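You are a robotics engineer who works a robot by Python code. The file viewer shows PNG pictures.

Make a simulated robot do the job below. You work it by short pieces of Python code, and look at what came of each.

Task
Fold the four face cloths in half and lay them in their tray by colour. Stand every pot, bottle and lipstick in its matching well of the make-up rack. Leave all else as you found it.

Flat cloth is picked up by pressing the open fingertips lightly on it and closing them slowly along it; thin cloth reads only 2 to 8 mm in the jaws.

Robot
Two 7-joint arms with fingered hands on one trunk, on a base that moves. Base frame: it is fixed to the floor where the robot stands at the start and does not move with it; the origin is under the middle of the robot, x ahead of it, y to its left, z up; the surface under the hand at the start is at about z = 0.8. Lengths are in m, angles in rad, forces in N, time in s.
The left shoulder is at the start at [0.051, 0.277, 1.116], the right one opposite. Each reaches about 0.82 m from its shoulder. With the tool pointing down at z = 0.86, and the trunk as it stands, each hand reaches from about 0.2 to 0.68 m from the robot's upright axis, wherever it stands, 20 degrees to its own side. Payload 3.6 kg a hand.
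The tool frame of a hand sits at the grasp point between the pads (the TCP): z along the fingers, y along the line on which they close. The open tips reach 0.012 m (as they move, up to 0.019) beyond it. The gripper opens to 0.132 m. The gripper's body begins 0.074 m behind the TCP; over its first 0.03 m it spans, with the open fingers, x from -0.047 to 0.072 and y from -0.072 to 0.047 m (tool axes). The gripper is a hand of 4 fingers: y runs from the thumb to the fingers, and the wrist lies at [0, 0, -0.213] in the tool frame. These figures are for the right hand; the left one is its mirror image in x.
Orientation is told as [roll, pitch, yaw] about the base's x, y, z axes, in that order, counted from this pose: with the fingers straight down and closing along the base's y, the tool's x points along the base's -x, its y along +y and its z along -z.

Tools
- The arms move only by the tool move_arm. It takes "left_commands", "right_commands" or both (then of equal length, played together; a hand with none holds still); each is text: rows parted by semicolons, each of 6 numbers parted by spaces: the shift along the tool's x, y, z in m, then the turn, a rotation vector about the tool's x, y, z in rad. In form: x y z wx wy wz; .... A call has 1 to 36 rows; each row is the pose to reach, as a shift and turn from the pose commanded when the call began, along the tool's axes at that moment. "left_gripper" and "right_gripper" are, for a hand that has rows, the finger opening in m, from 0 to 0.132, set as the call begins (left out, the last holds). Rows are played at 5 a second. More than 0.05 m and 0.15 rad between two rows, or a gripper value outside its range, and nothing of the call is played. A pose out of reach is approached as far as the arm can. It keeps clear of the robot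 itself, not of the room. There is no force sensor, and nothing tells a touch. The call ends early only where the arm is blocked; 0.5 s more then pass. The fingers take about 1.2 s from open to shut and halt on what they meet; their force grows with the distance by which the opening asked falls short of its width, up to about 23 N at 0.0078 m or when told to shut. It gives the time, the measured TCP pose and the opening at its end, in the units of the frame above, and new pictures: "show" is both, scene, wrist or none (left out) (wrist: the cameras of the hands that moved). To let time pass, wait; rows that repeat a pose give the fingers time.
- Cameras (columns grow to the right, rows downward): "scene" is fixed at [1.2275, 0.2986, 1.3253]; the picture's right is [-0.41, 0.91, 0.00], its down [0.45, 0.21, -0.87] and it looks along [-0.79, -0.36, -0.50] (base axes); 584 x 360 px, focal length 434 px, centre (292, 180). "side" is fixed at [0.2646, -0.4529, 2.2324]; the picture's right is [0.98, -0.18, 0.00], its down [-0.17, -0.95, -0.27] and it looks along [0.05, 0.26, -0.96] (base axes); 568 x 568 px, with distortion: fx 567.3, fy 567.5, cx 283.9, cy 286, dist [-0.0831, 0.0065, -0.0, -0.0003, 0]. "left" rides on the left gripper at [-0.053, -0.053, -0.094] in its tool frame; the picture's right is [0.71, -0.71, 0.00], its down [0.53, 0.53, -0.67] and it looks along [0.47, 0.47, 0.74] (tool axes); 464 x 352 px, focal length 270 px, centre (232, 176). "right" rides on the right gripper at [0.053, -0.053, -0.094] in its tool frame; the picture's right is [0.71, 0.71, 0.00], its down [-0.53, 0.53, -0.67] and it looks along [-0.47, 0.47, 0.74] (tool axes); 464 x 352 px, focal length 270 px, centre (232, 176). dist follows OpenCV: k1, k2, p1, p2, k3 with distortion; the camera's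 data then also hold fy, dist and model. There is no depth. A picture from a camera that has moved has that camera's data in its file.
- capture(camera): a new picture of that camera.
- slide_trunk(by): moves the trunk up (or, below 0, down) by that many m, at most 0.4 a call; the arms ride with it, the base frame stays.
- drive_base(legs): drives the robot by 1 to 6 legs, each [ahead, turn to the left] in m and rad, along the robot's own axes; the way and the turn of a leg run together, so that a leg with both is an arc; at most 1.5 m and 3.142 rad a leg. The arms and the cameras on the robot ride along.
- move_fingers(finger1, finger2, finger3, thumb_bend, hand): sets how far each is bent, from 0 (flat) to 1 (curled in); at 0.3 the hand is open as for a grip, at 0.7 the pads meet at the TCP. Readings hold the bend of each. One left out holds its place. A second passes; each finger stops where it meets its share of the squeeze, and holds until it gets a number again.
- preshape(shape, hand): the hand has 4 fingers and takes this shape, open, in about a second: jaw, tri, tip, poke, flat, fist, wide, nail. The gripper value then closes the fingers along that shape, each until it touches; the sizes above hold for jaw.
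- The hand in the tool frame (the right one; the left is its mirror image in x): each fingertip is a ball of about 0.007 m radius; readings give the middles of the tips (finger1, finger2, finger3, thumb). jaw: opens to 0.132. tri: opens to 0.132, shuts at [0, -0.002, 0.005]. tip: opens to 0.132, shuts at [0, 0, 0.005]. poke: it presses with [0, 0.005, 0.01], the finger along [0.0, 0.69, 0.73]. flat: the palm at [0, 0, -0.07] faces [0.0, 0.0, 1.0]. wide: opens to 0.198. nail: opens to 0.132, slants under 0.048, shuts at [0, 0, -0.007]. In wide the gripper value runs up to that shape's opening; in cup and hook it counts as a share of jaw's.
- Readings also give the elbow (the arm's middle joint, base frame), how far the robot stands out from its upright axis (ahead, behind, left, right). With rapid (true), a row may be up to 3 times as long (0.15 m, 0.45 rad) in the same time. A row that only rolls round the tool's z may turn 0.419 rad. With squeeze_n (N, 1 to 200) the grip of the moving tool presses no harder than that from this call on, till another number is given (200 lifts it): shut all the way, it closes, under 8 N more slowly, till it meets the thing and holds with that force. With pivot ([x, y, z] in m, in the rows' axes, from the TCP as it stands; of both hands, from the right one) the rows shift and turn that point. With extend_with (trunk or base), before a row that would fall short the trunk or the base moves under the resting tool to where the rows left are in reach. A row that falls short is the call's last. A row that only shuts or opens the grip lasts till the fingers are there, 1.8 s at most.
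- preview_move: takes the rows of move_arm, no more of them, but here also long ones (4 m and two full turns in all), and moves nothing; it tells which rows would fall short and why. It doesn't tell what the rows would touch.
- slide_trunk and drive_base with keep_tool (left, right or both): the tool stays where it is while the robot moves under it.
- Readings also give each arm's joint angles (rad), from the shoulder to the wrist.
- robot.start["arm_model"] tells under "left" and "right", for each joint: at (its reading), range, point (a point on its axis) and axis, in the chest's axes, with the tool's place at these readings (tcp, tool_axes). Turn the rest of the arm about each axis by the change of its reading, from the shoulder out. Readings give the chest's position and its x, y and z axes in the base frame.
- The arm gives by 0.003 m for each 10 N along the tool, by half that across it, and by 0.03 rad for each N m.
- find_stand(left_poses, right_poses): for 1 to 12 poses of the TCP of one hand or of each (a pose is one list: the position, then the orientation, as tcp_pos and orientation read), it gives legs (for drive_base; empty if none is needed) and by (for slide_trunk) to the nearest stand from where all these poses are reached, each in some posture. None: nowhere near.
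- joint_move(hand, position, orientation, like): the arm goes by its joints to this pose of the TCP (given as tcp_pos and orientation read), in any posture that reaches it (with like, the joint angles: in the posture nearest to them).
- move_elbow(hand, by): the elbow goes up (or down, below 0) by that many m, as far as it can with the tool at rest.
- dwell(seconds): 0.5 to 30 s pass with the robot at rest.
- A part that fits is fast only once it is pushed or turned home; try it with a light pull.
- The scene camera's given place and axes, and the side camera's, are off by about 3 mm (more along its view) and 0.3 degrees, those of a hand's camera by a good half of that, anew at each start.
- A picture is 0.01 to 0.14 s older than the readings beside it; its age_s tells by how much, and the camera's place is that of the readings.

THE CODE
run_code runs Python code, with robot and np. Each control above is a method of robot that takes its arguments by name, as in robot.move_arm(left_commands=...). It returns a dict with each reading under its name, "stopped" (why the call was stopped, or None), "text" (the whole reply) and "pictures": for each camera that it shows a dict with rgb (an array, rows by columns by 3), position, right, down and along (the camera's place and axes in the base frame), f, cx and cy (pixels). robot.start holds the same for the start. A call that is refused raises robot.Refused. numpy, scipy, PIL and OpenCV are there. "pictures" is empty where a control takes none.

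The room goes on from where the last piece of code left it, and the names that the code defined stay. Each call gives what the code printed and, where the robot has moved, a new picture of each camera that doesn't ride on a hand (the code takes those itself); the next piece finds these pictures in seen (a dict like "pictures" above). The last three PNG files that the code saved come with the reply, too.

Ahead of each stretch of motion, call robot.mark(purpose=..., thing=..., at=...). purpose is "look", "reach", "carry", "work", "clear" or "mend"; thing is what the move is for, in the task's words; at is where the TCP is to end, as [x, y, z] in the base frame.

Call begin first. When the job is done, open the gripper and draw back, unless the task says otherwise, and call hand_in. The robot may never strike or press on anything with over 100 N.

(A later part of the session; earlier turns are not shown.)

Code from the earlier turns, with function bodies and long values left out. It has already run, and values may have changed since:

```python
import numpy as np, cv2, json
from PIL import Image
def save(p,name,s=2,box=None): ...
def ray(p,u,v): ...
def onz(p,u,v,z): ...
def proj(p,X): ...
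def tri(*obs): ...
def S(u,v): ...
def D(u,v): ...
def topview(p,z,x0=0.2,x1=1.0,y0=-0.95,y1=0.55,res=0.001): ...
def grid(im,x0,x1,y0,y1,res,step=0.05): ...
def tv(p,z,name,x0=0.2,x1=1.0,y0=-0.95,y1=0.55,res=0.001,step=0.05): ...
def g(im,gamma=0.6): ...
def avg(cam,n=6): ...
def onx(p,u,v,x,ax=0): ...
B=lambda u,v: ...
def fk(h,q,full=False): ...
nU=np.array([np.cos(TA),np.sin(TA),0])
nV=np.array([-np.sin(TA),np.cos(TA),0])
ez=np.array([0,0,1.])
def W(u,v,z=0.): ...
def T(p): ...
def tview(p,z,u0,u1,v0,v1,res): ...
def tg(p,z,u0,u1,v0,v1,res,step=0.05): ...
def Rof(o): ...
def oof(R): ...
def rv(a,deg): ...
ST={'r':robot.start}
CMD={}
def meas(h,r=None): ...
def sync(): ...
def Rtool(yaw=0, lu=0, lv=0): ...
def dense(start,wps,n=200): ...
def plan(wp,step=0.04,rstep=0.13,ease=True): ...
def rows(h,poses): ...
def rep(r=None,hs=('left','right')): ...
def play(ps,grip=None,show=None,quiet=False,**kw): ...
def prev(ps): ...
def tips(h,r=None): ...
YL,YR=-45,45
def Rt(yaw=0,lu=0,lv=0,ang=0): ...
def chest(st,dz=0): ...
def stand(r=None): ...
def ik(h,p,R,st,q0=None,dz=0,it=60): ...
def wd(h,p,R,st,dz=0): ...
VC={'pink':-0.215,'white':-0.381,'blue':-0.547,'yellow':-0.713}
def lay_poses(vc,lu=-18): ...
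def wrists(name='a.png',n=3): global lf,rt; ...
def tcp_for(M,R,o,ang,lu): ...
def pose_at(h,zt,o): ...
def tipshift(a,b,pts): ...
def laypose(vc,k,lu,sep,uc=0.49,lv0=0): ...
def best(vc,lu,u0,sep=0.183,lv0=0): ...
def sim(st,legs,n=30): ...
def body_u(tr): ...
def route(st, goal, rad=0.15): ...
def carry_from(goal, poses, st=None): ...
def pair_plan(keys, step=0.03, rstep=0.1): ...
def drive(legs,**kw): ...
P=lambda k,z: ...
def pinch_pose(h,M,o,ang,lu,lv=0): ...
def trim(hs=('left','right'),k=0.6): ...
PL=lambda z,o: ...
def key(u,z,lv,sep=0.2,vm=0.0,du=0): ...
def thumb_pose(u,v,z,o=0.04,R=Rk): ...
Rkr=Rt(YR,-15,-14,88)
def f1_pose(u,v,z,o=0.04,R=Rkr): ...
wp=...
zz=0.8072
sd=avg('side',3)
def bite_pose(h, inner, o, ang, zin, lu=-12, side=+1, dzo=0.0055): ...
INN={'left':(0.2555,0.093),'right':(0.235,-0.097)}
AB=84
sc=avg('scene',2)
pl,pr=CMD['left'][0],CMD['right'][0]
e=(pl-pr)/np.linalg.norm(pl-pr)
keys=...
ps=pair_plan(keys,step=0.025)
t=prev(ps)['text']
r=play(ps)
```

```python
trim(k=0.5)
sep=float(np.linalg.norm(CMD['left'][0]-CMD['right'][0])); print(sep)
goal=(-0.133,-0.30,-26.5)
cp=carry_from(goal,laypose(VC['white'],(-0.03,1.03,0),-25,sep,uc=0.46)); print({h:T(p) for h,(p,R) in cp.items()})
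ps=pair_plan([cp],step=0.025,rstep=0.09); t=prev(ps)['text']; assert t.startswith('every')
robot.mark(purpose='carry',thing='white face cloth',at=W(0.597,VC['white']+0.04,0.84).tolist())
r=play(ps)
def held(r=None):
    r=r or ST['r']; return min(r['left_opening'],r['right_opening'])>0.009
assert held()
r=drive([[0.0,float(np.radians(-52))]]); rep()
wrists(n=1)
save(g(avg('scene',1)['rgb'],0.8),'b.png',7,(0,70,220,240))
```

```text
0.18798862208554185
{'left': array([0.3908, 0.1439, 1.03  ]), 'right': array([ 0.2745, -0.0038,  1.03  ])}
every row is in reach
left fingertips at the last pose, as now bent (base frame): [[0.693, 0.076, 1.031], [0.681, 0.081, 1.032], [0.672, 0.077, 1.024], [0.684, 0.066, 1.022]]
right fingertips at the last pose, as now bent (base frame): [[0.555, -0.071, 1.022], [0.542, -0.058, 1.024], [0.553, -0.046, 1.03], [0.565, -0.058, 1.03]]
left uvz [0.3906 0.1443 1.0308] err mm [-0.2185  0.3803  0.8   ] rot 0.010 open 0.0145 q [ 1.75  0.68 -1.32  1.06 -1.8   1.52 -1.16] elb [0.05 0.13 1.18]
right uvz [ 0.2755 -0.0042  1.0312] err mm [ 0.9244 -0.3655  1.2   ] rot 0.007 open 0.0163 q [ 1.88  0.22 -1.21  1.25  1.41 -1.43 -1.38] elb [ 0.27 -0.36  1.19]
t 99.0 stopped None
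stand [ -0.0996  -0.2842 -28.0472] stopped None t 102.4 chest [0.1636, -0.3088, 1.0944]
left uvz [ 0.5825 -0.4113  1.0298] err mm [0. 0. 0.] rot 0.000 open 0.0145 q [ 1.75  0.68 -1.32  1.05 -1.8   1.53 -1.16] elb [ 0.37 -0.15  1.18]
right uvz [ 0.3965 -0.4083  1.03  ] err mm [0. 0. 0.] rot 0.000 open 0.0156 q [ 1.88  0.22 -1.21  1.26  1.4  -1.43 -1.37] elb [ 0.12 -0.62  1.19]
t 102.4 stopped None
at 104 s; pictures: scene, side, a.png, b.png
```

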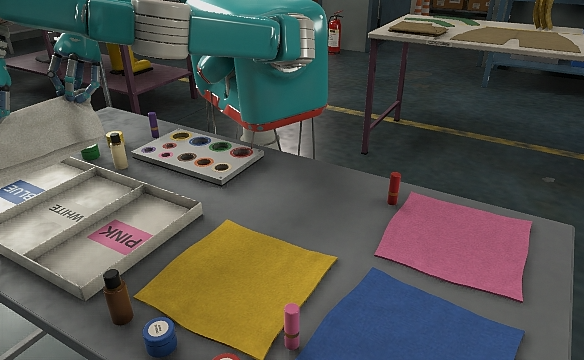

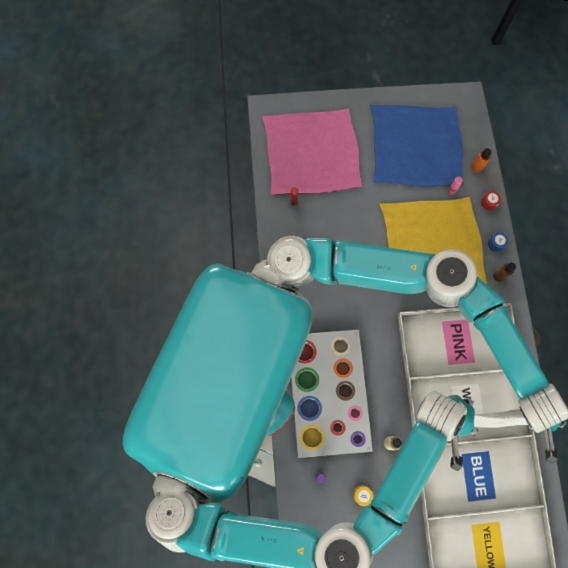

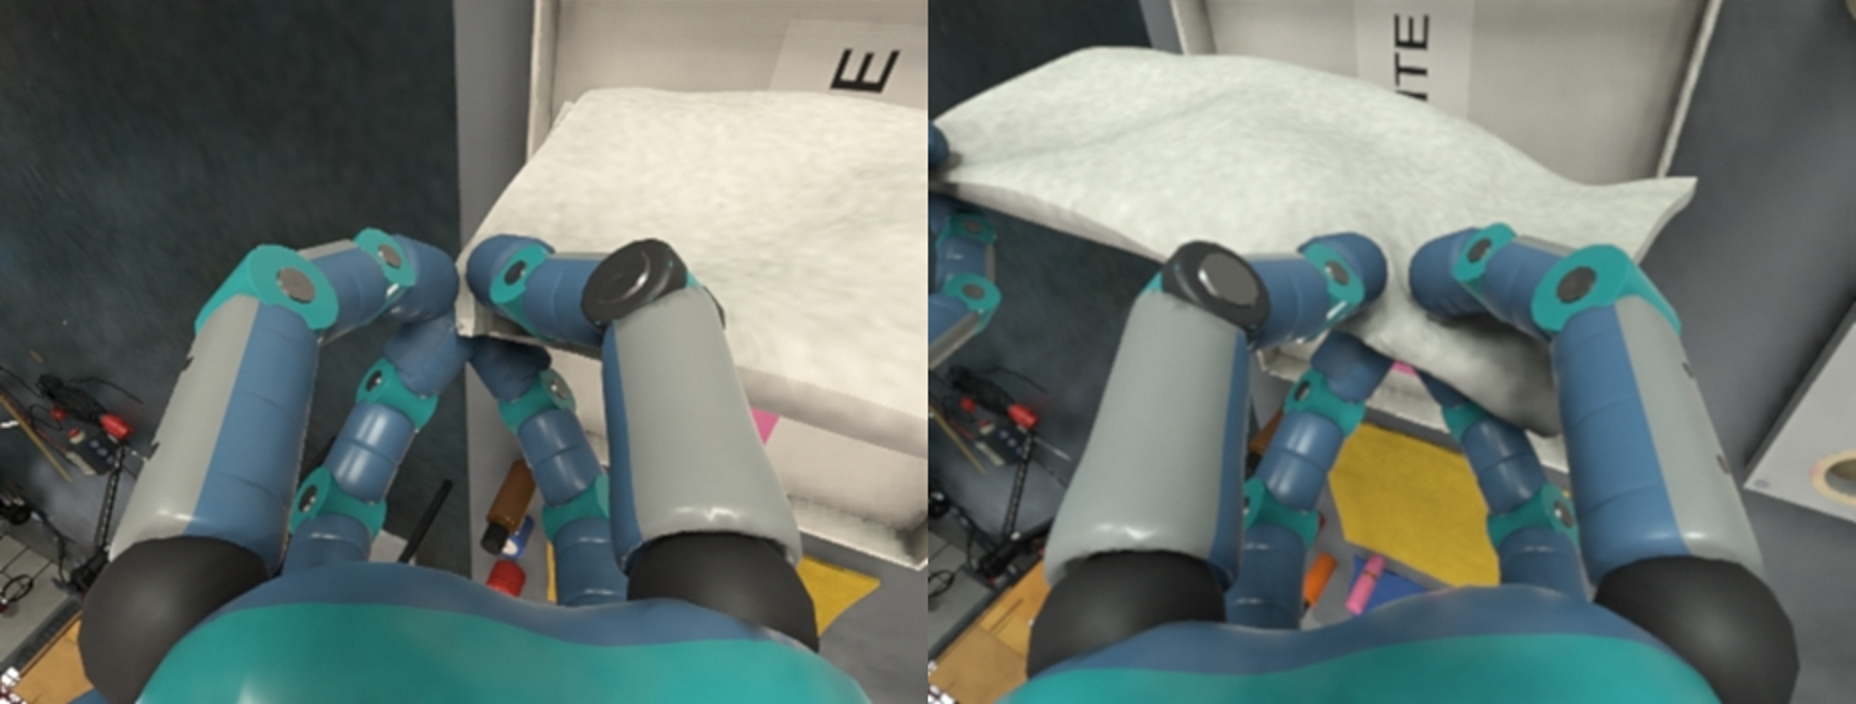

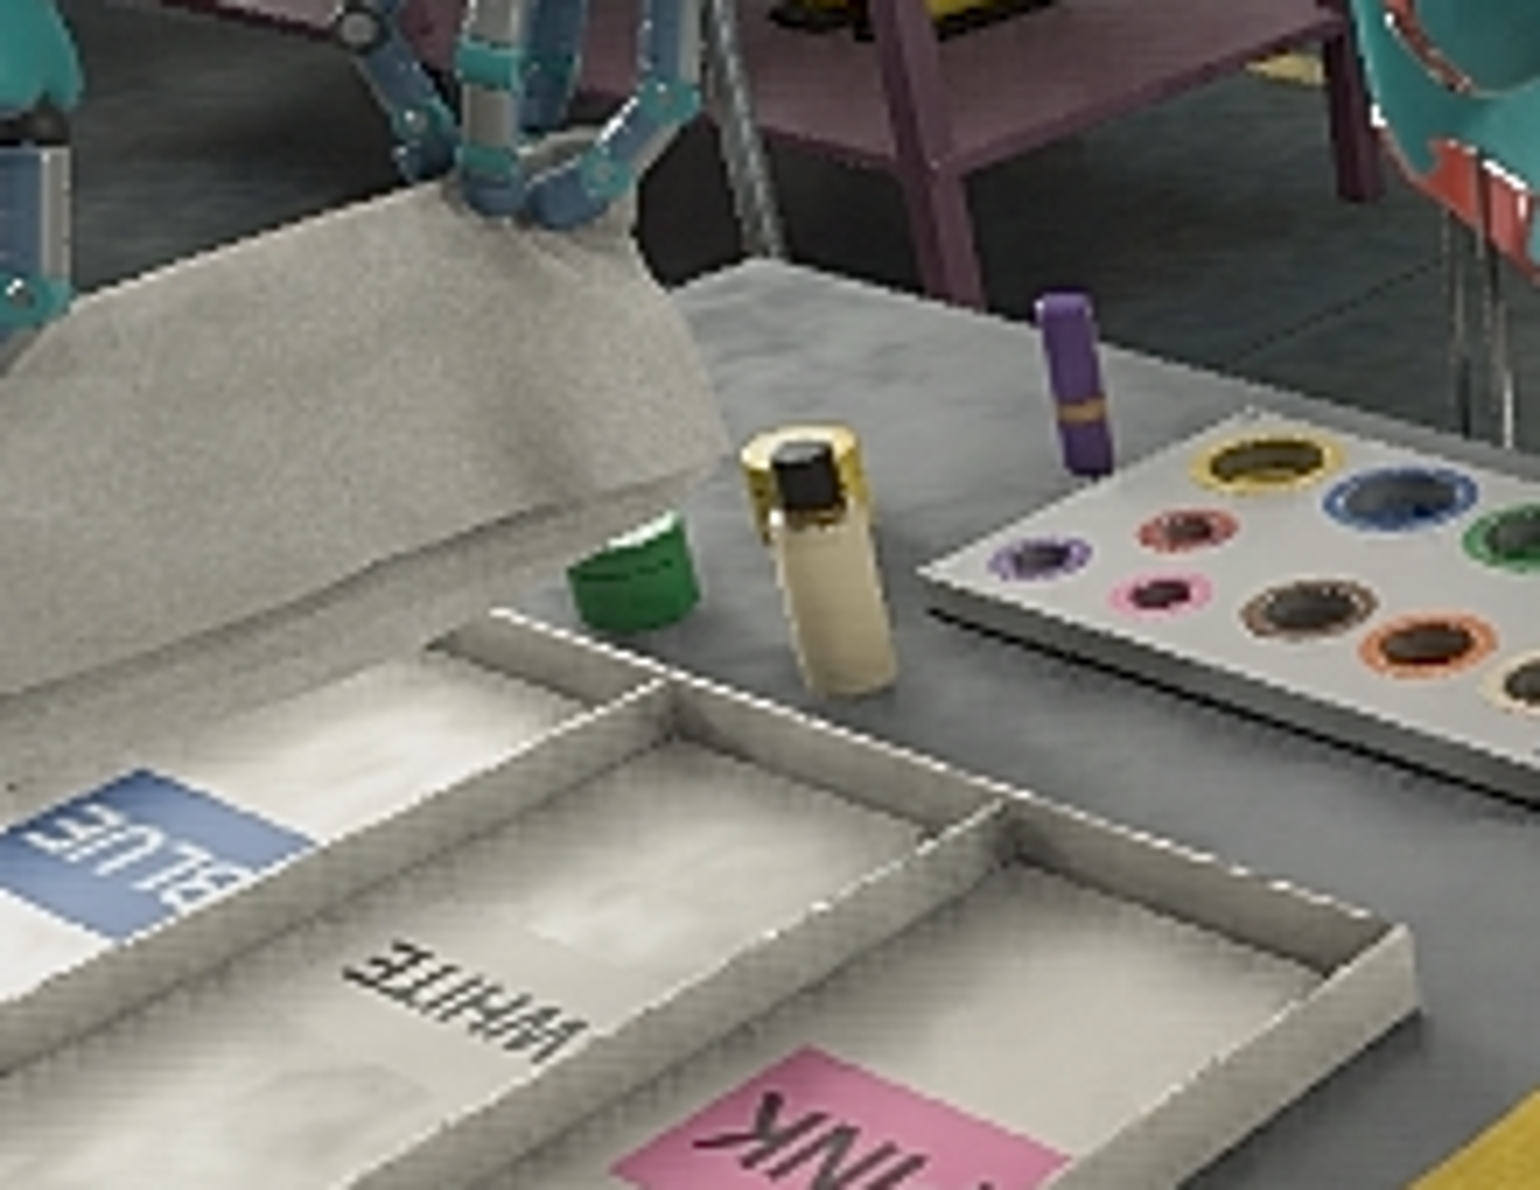

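```python
LAY=[(-0.062,0.95,0),(-0.05,0.923,2),(-0.018,0.903,6),(0.015,0.873,10),(0.035,0.85,14),(0.043,0.838,15)]
keys=[laypose(VC['white'],k,-22,sep,uc=0.502) for k in LAY]
ps=pair_plan(keys,step=0.018); print(len(ps['left'])); t=prev(ps)['text']; assert t.startswith('every')
r=play(ps)
wrists(n=1)
save(g(avg('scene',1)['rgb'],0.8),'b.png',7,(0,110,220,280))
```

```text
15
right hand would fall short: row 11, 12, 13, 14, 15 (row 11: the arm would meet the robot's body; short by 0.015 m and 0.017 rad; no clear posture reaches the last pose from here; it does with the base 0.1 m ahead and 0.0 to the left and the trunk moved by -0.3; it does with the tool turned by [0.489, 0.0, 0.192] rad about the base axes; with extend_with the robot looks for a place from which the rows are in reach)
left fingertips at the last pose, as now bent (base frame): [[0.846, -0.43, 0.839], [0.842, -0.421, 0.838], [0.834, -0.417, 0.83], [0.832, -0.433, 0.833]]
right fingertips at the last pose, as now bent (base frame): [[0.645, -0.413, 0.835], [0.646, -0.397, 0.83], [0.659, -0.399, 0.837], [0.661, -0.414, 0.841]]
Traceback (most recent call last):
  File "code42", line 4, in <module>
    ps=pair_plan(keys,step=0.018); print(len(ps['left'])); t=prev(ps)['text']; assert t.startswith('every')
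                                                                                      ~~~~~~~~~~~~^^^^^^^^^
AssertionError
at 106 s; pictures: scene, side
```

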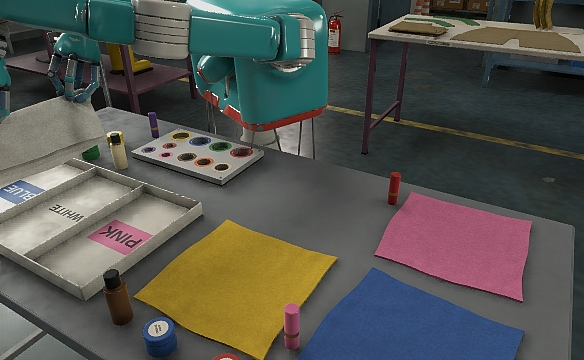

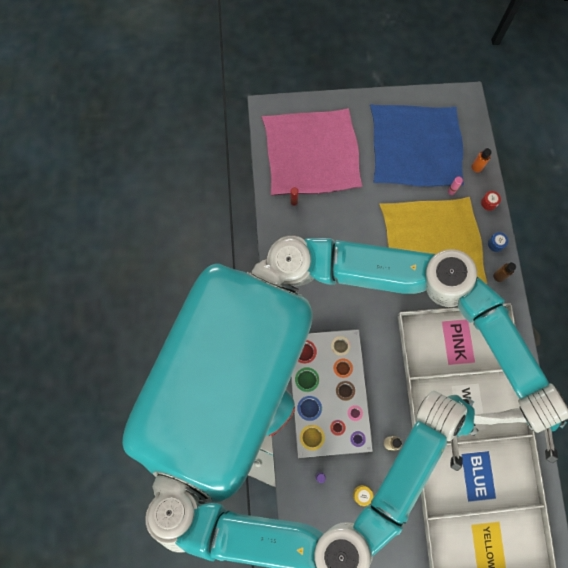

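```python
def laykeys(vc,sep,uc,luL,luR,lvR,lay=None,lvL=1):
    out=[]
    for dv,z,lv in (lay or LAY):
        out.append({'left':(W(uc+sep/2,vc+dv,z),Rt(YL,luL,lv*lvL)),'right':(W(uc-sep/2,vc+dv,z),Rt(YR,luR,lv*lvR))})
    return out
for luR,lvR in ((-24,0.3),(-24,0.0),(-25,-0.3),(-27,-0.6)):
    ps=pair_plan(laykeys(VC['white'],sep,0.502,-22,luR,lvR),step=0.018)
    t=robot.preview_move(**{h+'_commands':rows(h,p) for h,p in ps.items()})['text']; print(luR,lvR,t[:130])
    if t.startswith('every'): break
assert t.startswith('every')
r=play(ps)
wrists(n=1)
save(g(avg('scene',1)['rgb'],0.8),'b.png',7,(0,110,220,280))
```

```text
-24 0.3 right hand would fall short: row 13, 14, 15 (row 13: the arm would meet the robot's body; short by 0.02 m and 0.017 rad; the last 
-24 0.0 right hand would fall short: row 13, 14, 15 (row 13: the arm would meet the robot's body; short by 0.004 m and 0.0 rad; the last p
-25 -0.3 every row is in reach
left fingertips at the last pose, as now bent (base frame): [[0.846, -0.43, 0.839], [0.842, -0.421, 0.838], 
left uvz [ 0.5962 -0.3396  0.8365] err mm [ 0.1677 -1.5594 -1.5   ] rot 0.004 open 0.014 q [ 1.31  0.93 -1.32  1.38 -1.91  1.03 -0.99] elb [ 0.39 -0.03  1.08]
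right uvz [ 0.4077 -0.3376  0.8377] err mm [-0.2735  0.4356 -0.3   ] rot 0.002 open 0.0156 q [ 1.52 -0.08 -1.26  1.07  1.03 -1.22 -1.34] elb [ 0.12 -0.57  1.05]
t 109.7 stopped None
at 110 s; pictures: scene, side, a.png, b.png
```

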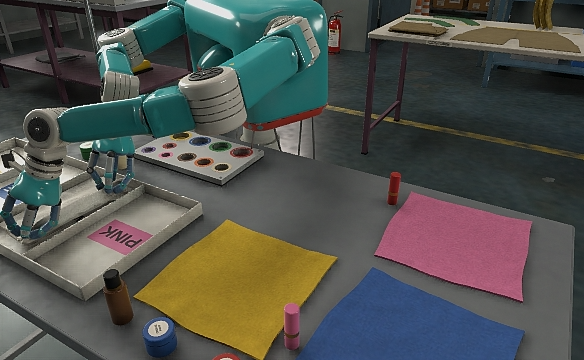

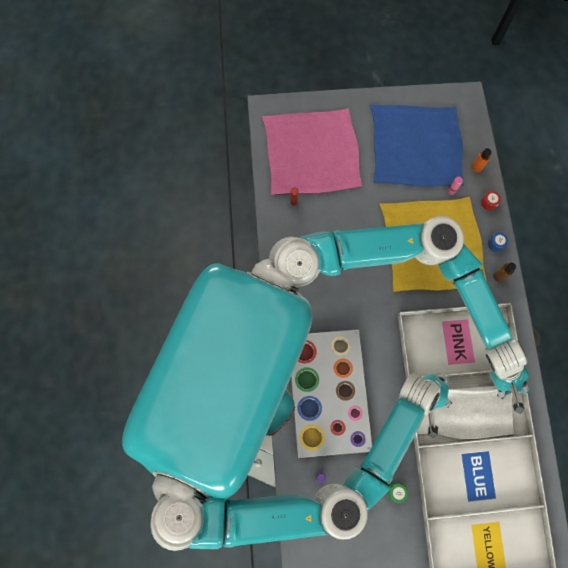

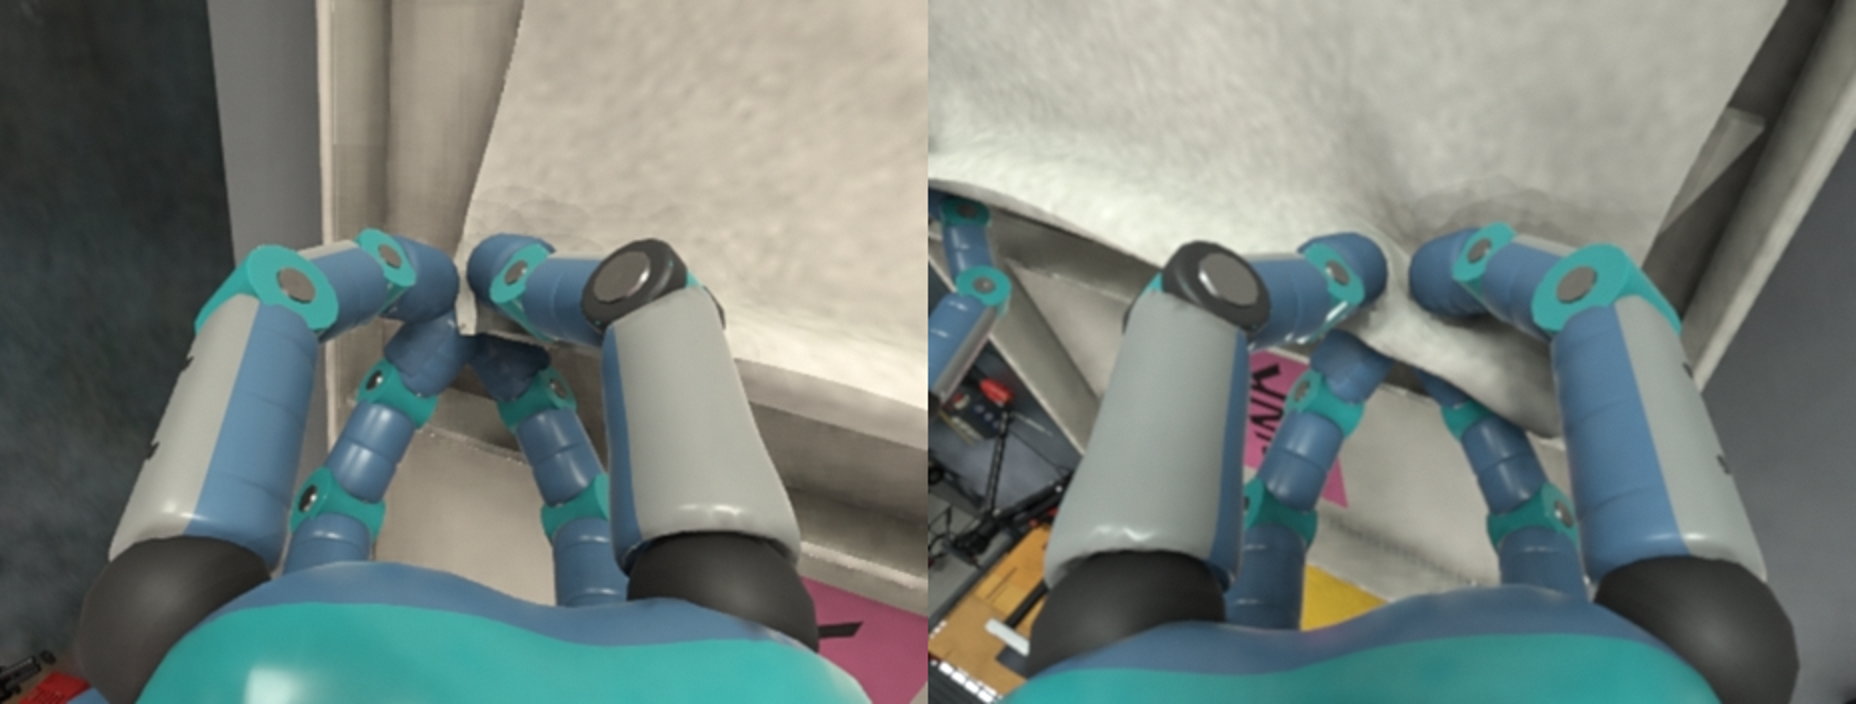

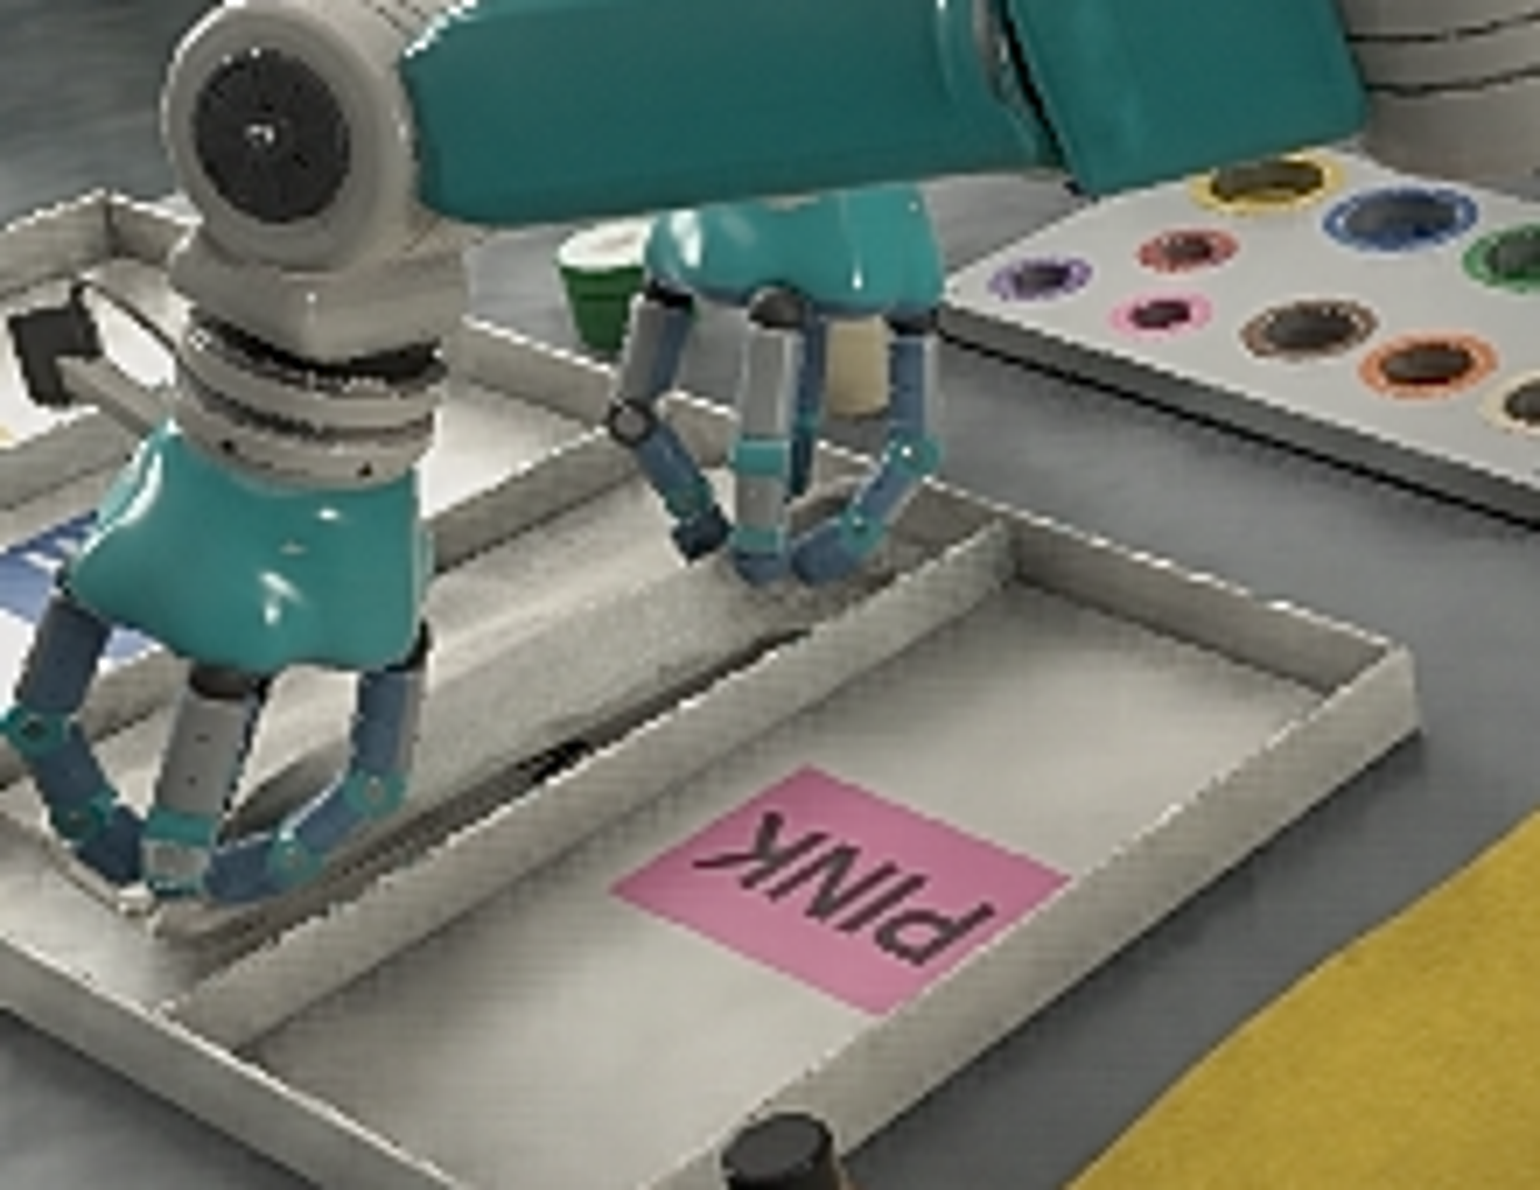

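```python
sc=avg('scene',6); sd=avg('side',6); rt=avg('right',3); lf=avg('left',3)
def con(im,lo=60,k=1.7): return np.clip((im.astype(float)-lo)*k,0,255).astype(np.uint8)
Image.fromarray(con(tg(sd,0.81,0.30,0.68,-0.50,-0.26,0.0004,0.02))).save('a.png')
Image.fromarray(con(sc['rgb'][165:260,0:150],20,1.5)).resize((150*11,95*11),Image.LANCZOS).save('b.png')
print('corner',T(onz(rt,(1765-928)/2,120/2,0.808)),T(onz(rt,(1735-928)/2,108/2,0.808)))
save(rt,'c.png',7,(300,0,464,200))
```

```text
corner [ 0.3521 -0.3784  0.808 ] [ 0.357  -0.3797  0.808 ]
at 110 s; pictures: a.png, b.png, c.png
```

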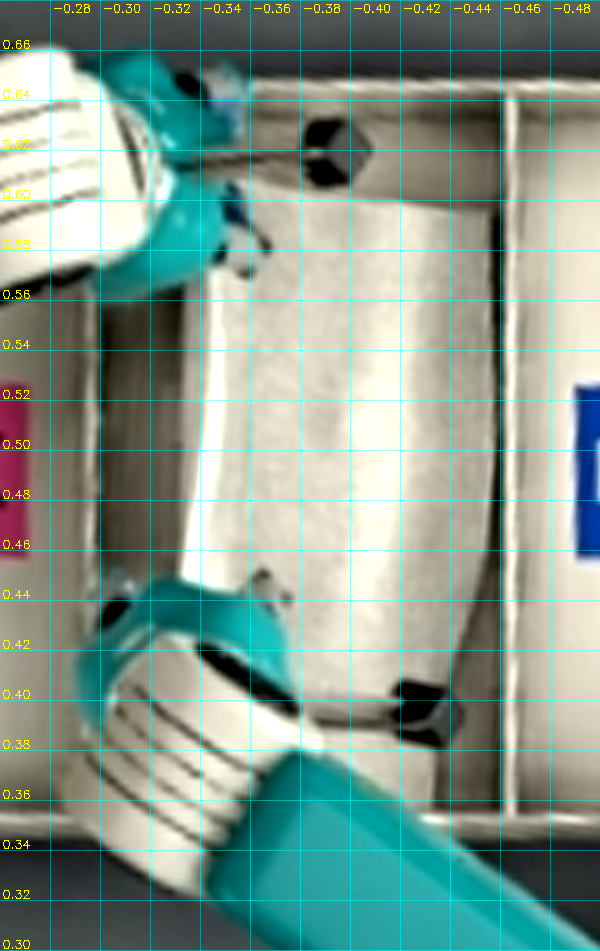

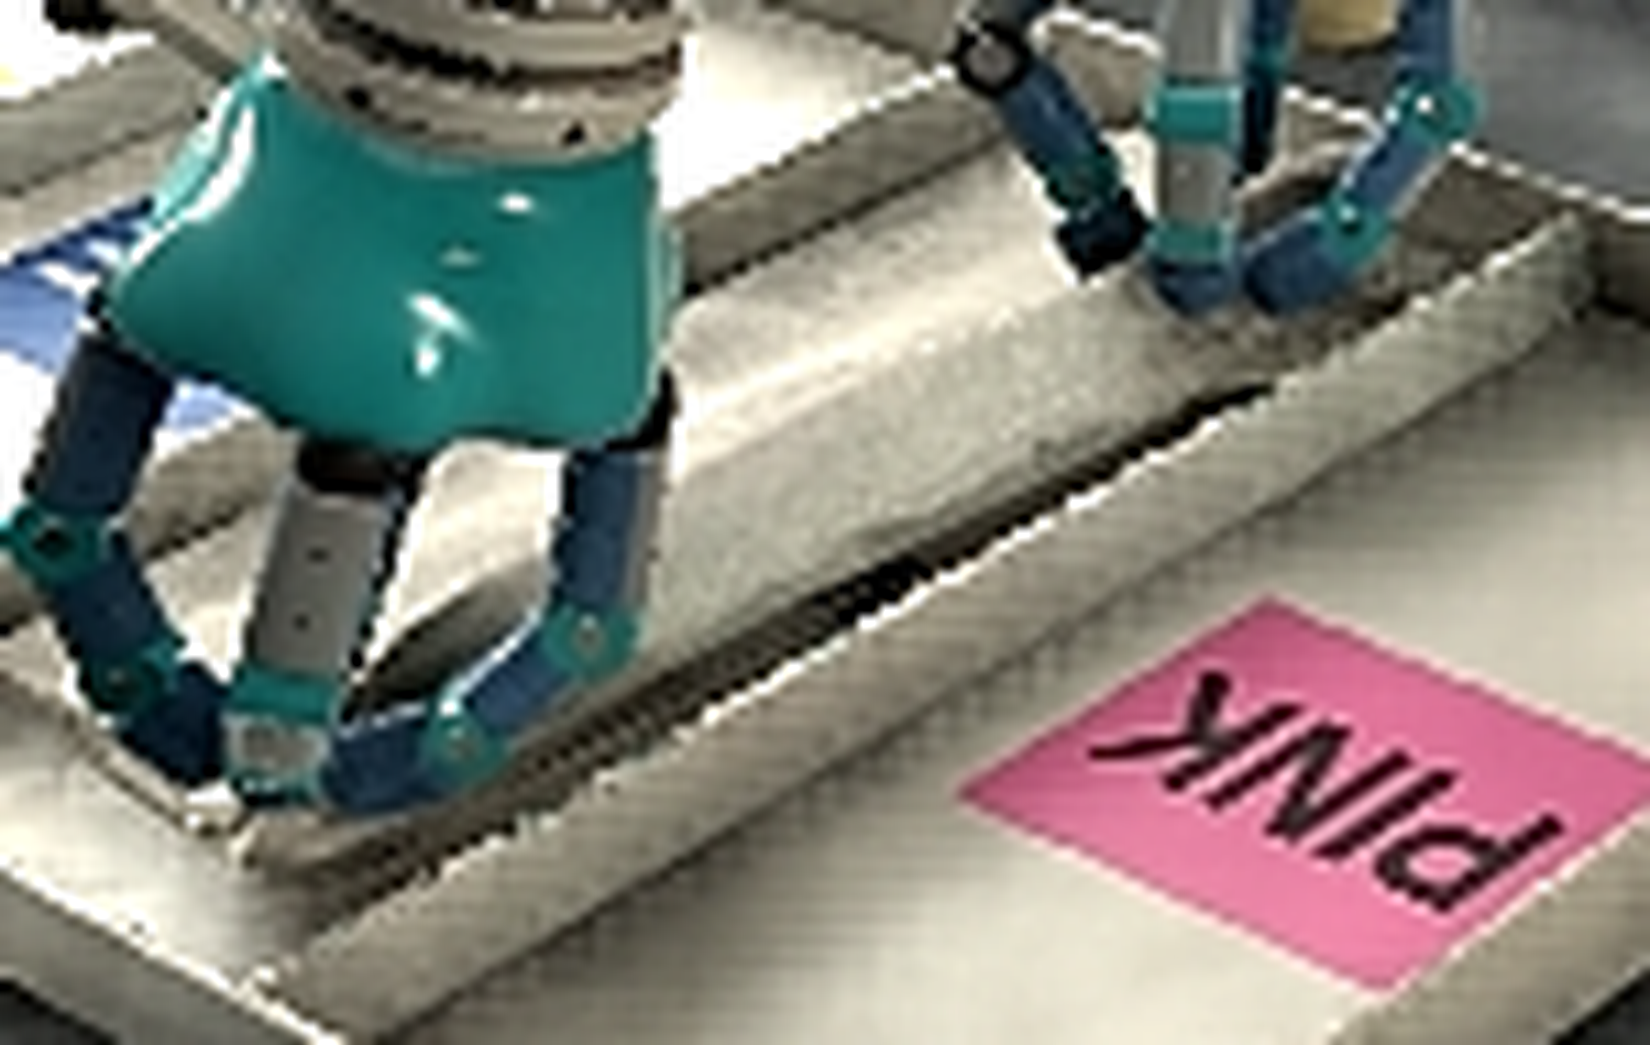

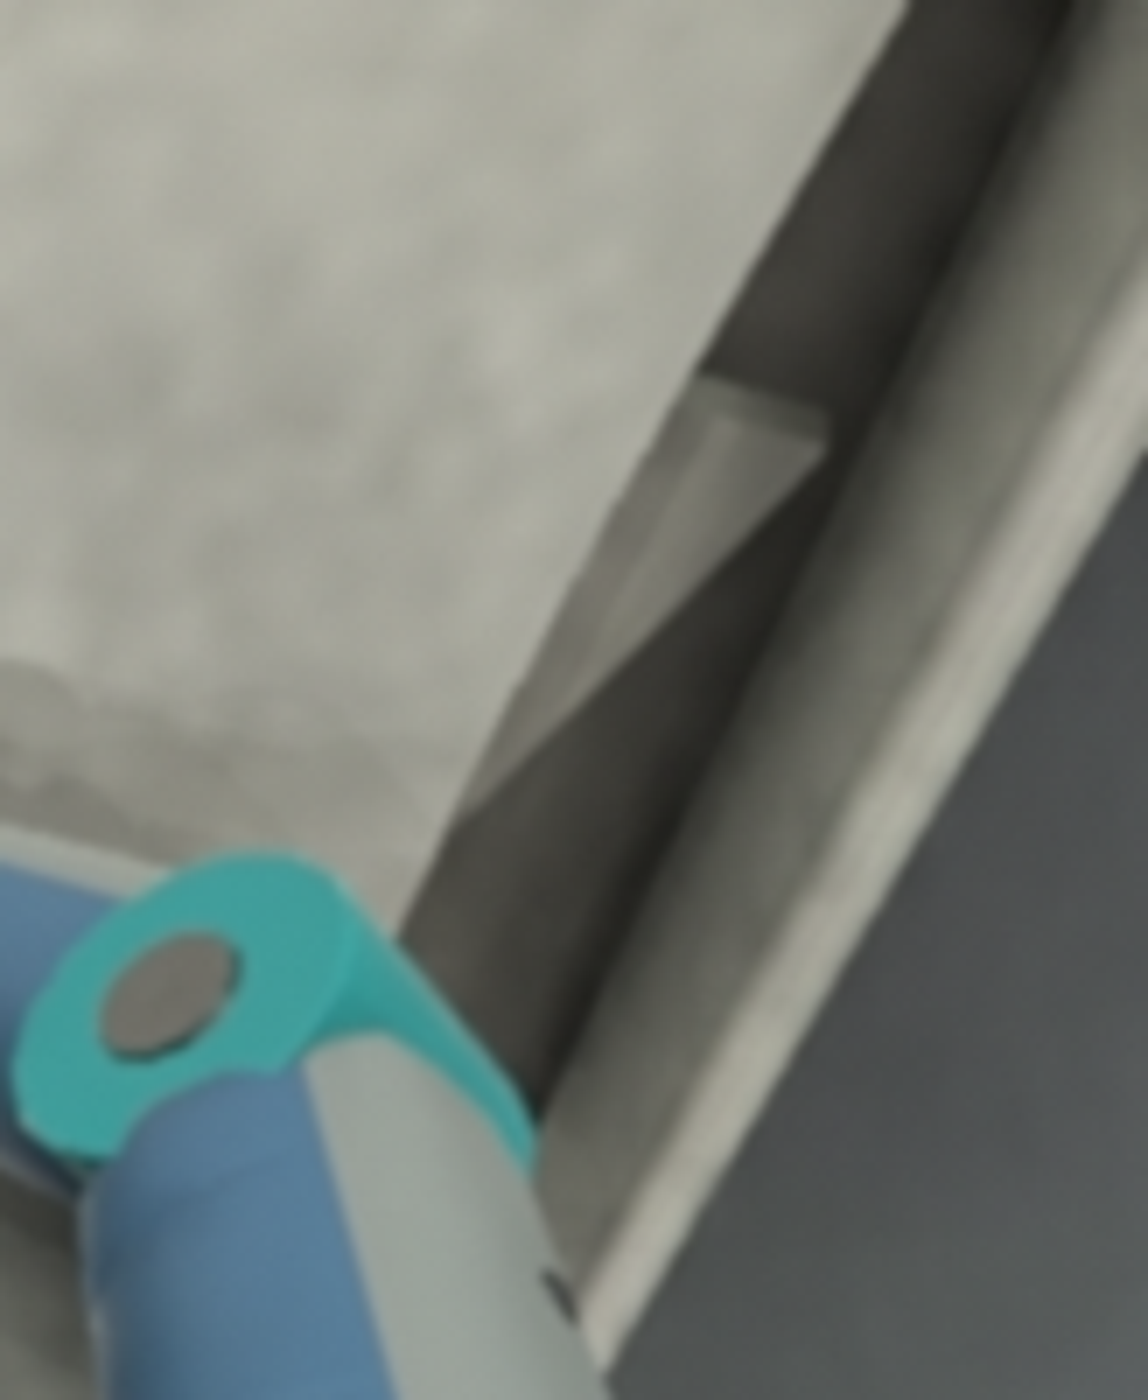

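```python
robot.mark(purpose='mend',thing='white face cloth',at=W(0.596,VC['white']-0.01,0.965).tolist())
keys=laykeys(VC['white'],sep-0.002,0.506,-22,-25,1,lay=[(0.02,0.89,-4),(-0.005,0.965,-4)])
ps=pair_plan(keys,step=0.018); t=prev(ps)['text']; assert t.startswith('every')
r=play(ps)
wrists(n=1)
sc=avg('scene',2)
Image.fromarray(con(sc['rgb'][110:250,0:150],20,1.5)).resize((150*9,140*9),Image.LANCZOS).save('b.png')
```

```text
every row is in reach
left fingertips at the last pose, as now bent (base frame): [[0.843, -0.478, 0.964], [0.84, -0.469, 0.967], [0.832, -0.463, 0.96], [0.83, -0.479, 0.957]]
right fingertips at the last pose, as now bent (base frame): [[0.645, -0.46, 0.958], [0.647, -0.443, 0.96], [0.659, -0.447, 0.967], [0.661, -0.462, 0.965]]
left uvz [ 0.6003 -0.3862  0.9663] err mm [ 1.3183 -0.1777  1.3   ] rot 0.003 open 0.0139 q [ 1.66  0.65 -1.37  0.98 -1.8   1.5  -1.2 ] elb [ 0.38 -0.15  1.16]
right uvz [ 0.4124 -0.386   0.9656] err mm [-0.6356 -0.0434  0.6   ] rot 0.003 open 0.0156 q [ 1.68  0.11 -1.11  1.2   1.2  -1.4  -1.41] elb [ 0.12 -0.61  1.12]
t 112.0 stopped None
at 113 s; pictures: scene, side, a.png, b.png
```

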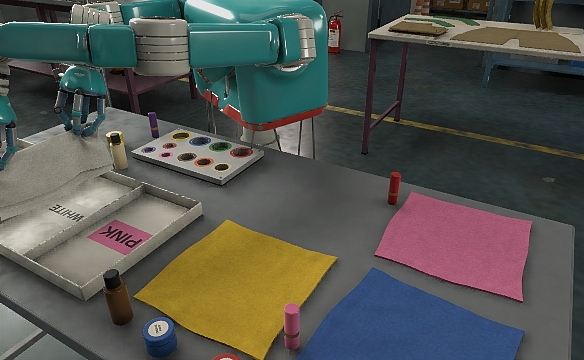

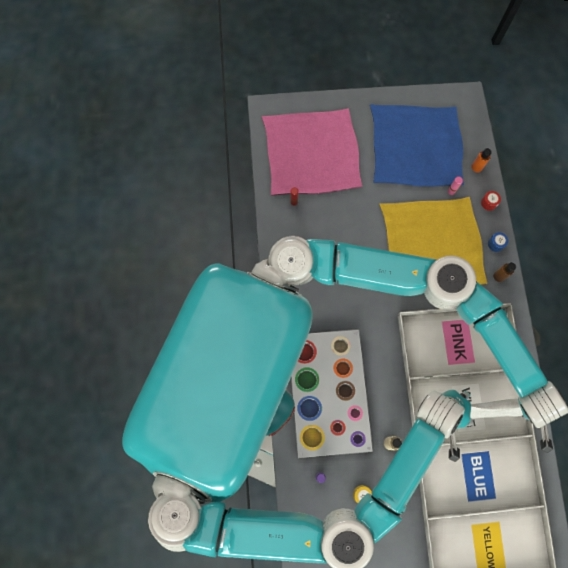

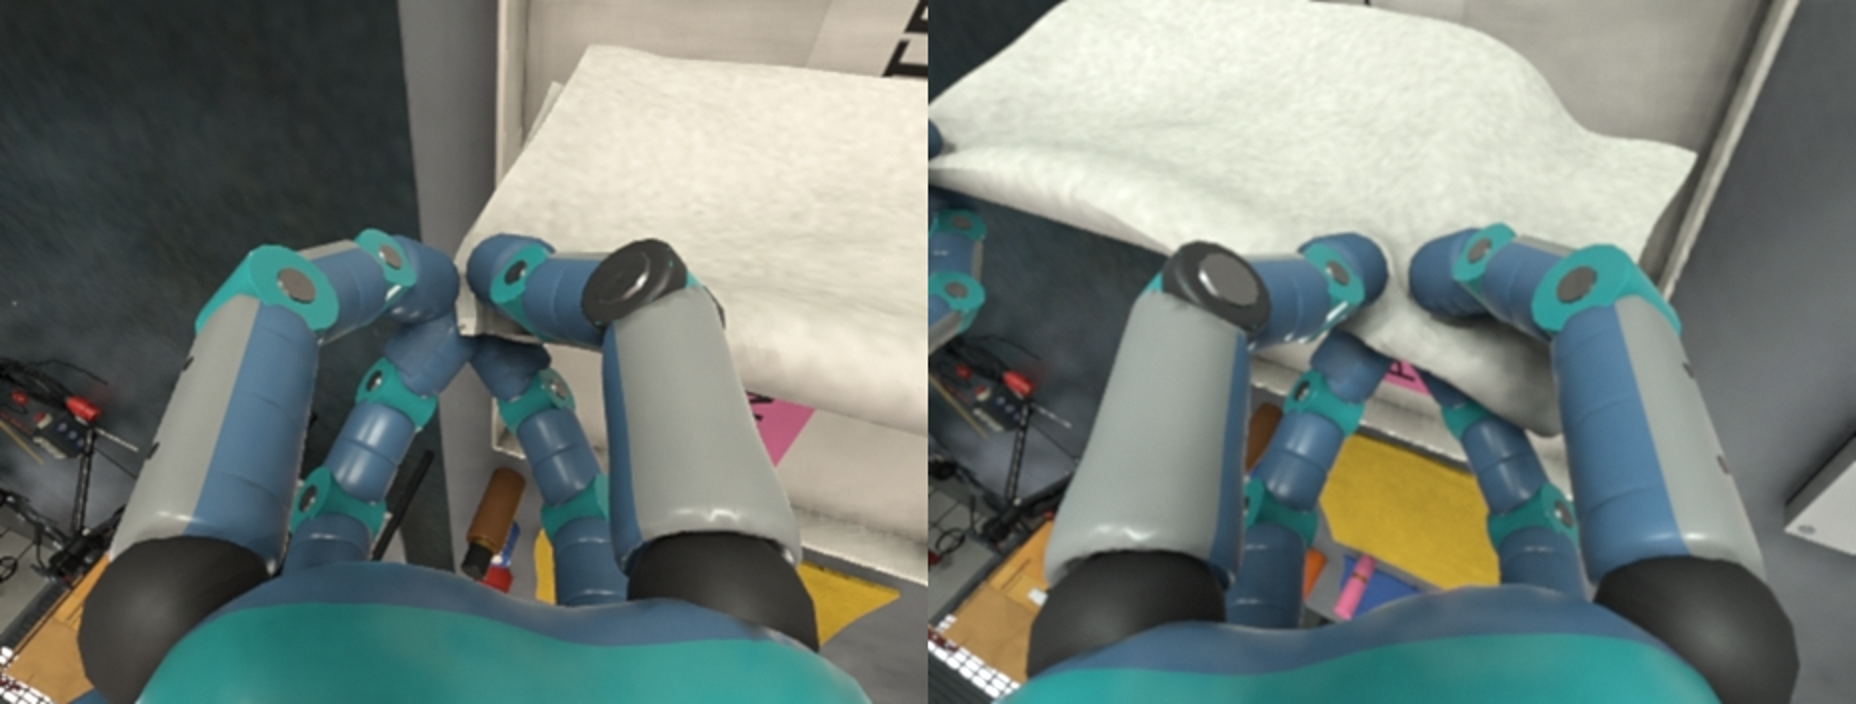

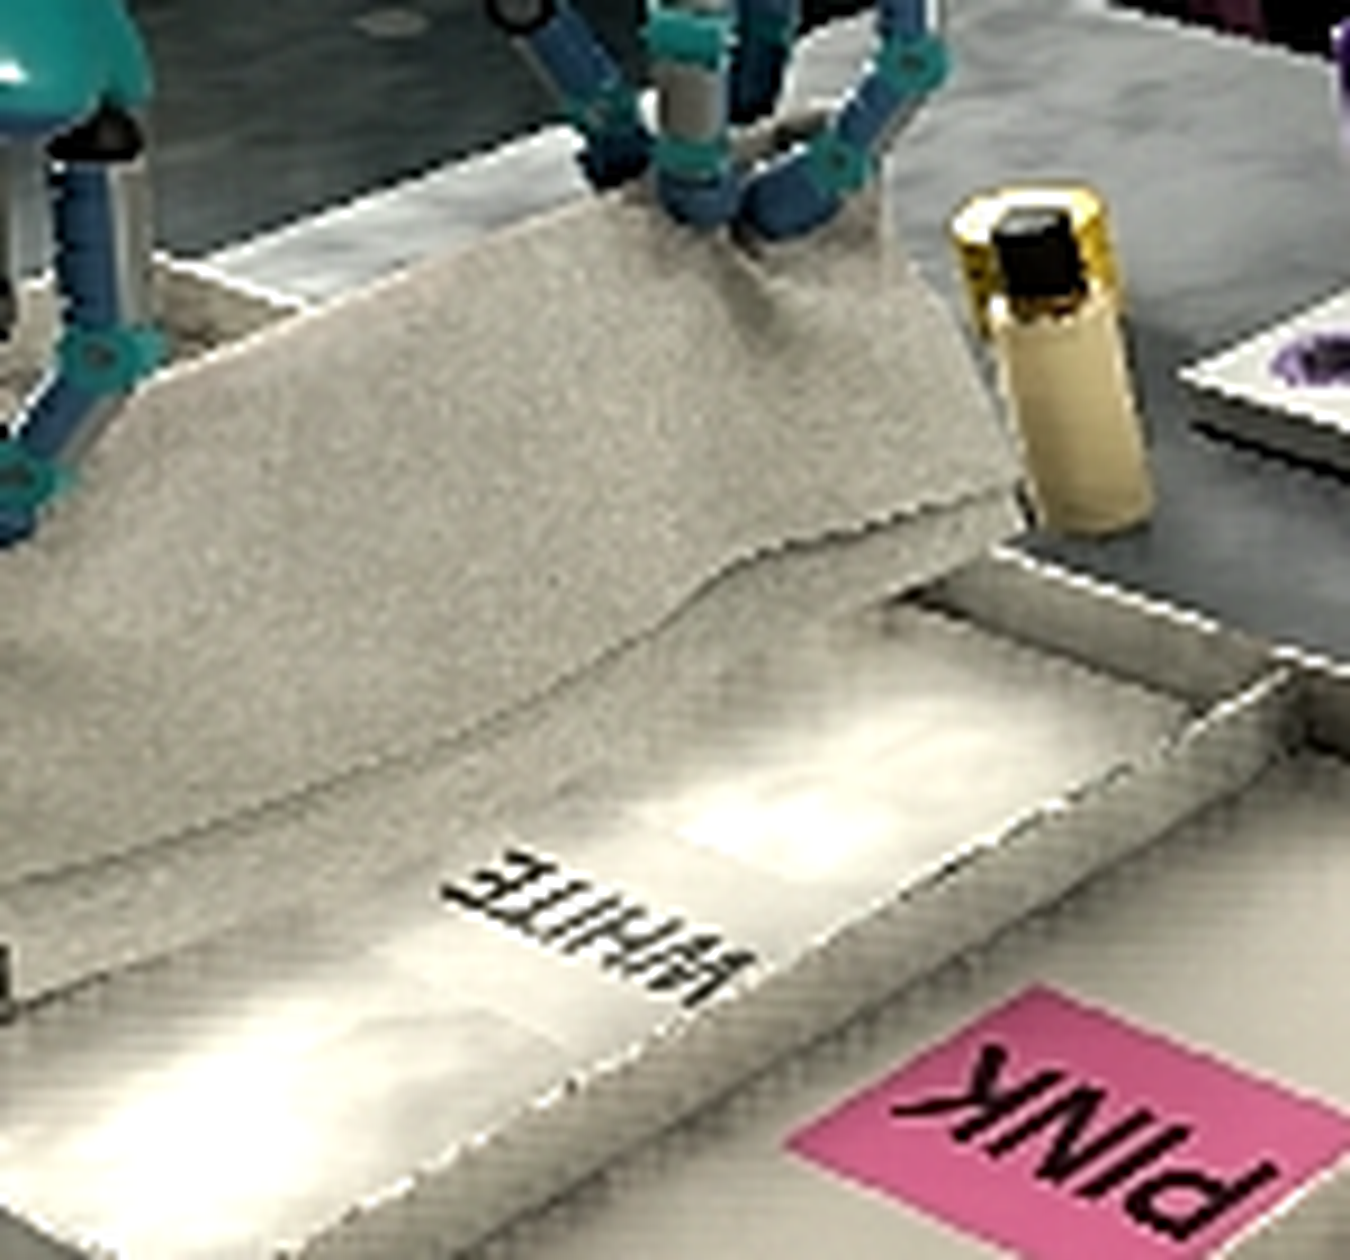

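```python
sc=avg('scene',4)
def onv(p,u,v,vv):
    o,d=ray(p,u,v); return T(o+d*(vv-o@nV)/(d@nV))
Image.fromarray(con(sc['rgb'][110:250,0:150],20,1.5)).resize((150*9,140*9),Image.LANCZOS).save('b.png')
for n,px in [('long near corner',(1025,530)),('short near corner',(1015,485)),('short mid',(500,715)),('long mid',(440,830)),('short far',(5,888)),('long far',(15,1010))]:
    print(n,[onv(sc,px[0]/9,110+px[1]/9,vv).round(3).tolist() for vv in (-0.38,-0.39,-0.40)])
lf=avg('left',1); rt=avg('right',1)
print(tri((rt,(1695-928)/2,152/2),(sc,1025/9,110+530/9)))
wrists(n=1)
```

```text
long near corner [[0.355, -0.38, 0.848], [0.348, -0.39, 0.842], [0.341, -0.4, 0.836]]
short near corner [[0.355, -0.38, 0.861], [0.348, -0.39, 0.855], [0.341, -0.4, 0.849]]
short mid [[0.497, -0.38, 0.867], [0.492, -0.39, 0.861], [0.487, -0.4, 0.855]]
long mid [[0.518, -0.38, 0.847], [0.513, -0.39, 0.841], [0.508, -0.4, 0.835]]
short far [[0.604, -0.38, 0.881], [0.6, -0.39, 0.876], [0.596, -0.4, 0.87]]
long far [[0.611, -0.38, 0.855], [0.607, -0.39, 0.849], [0.603, -0.4, 0.843]]
(array([ 0.5958, -0.4434,  0.8468]), [0.0022250193966140133, 0.0022250193966142575])
at 113 s; pictures: b.png, a.png
```

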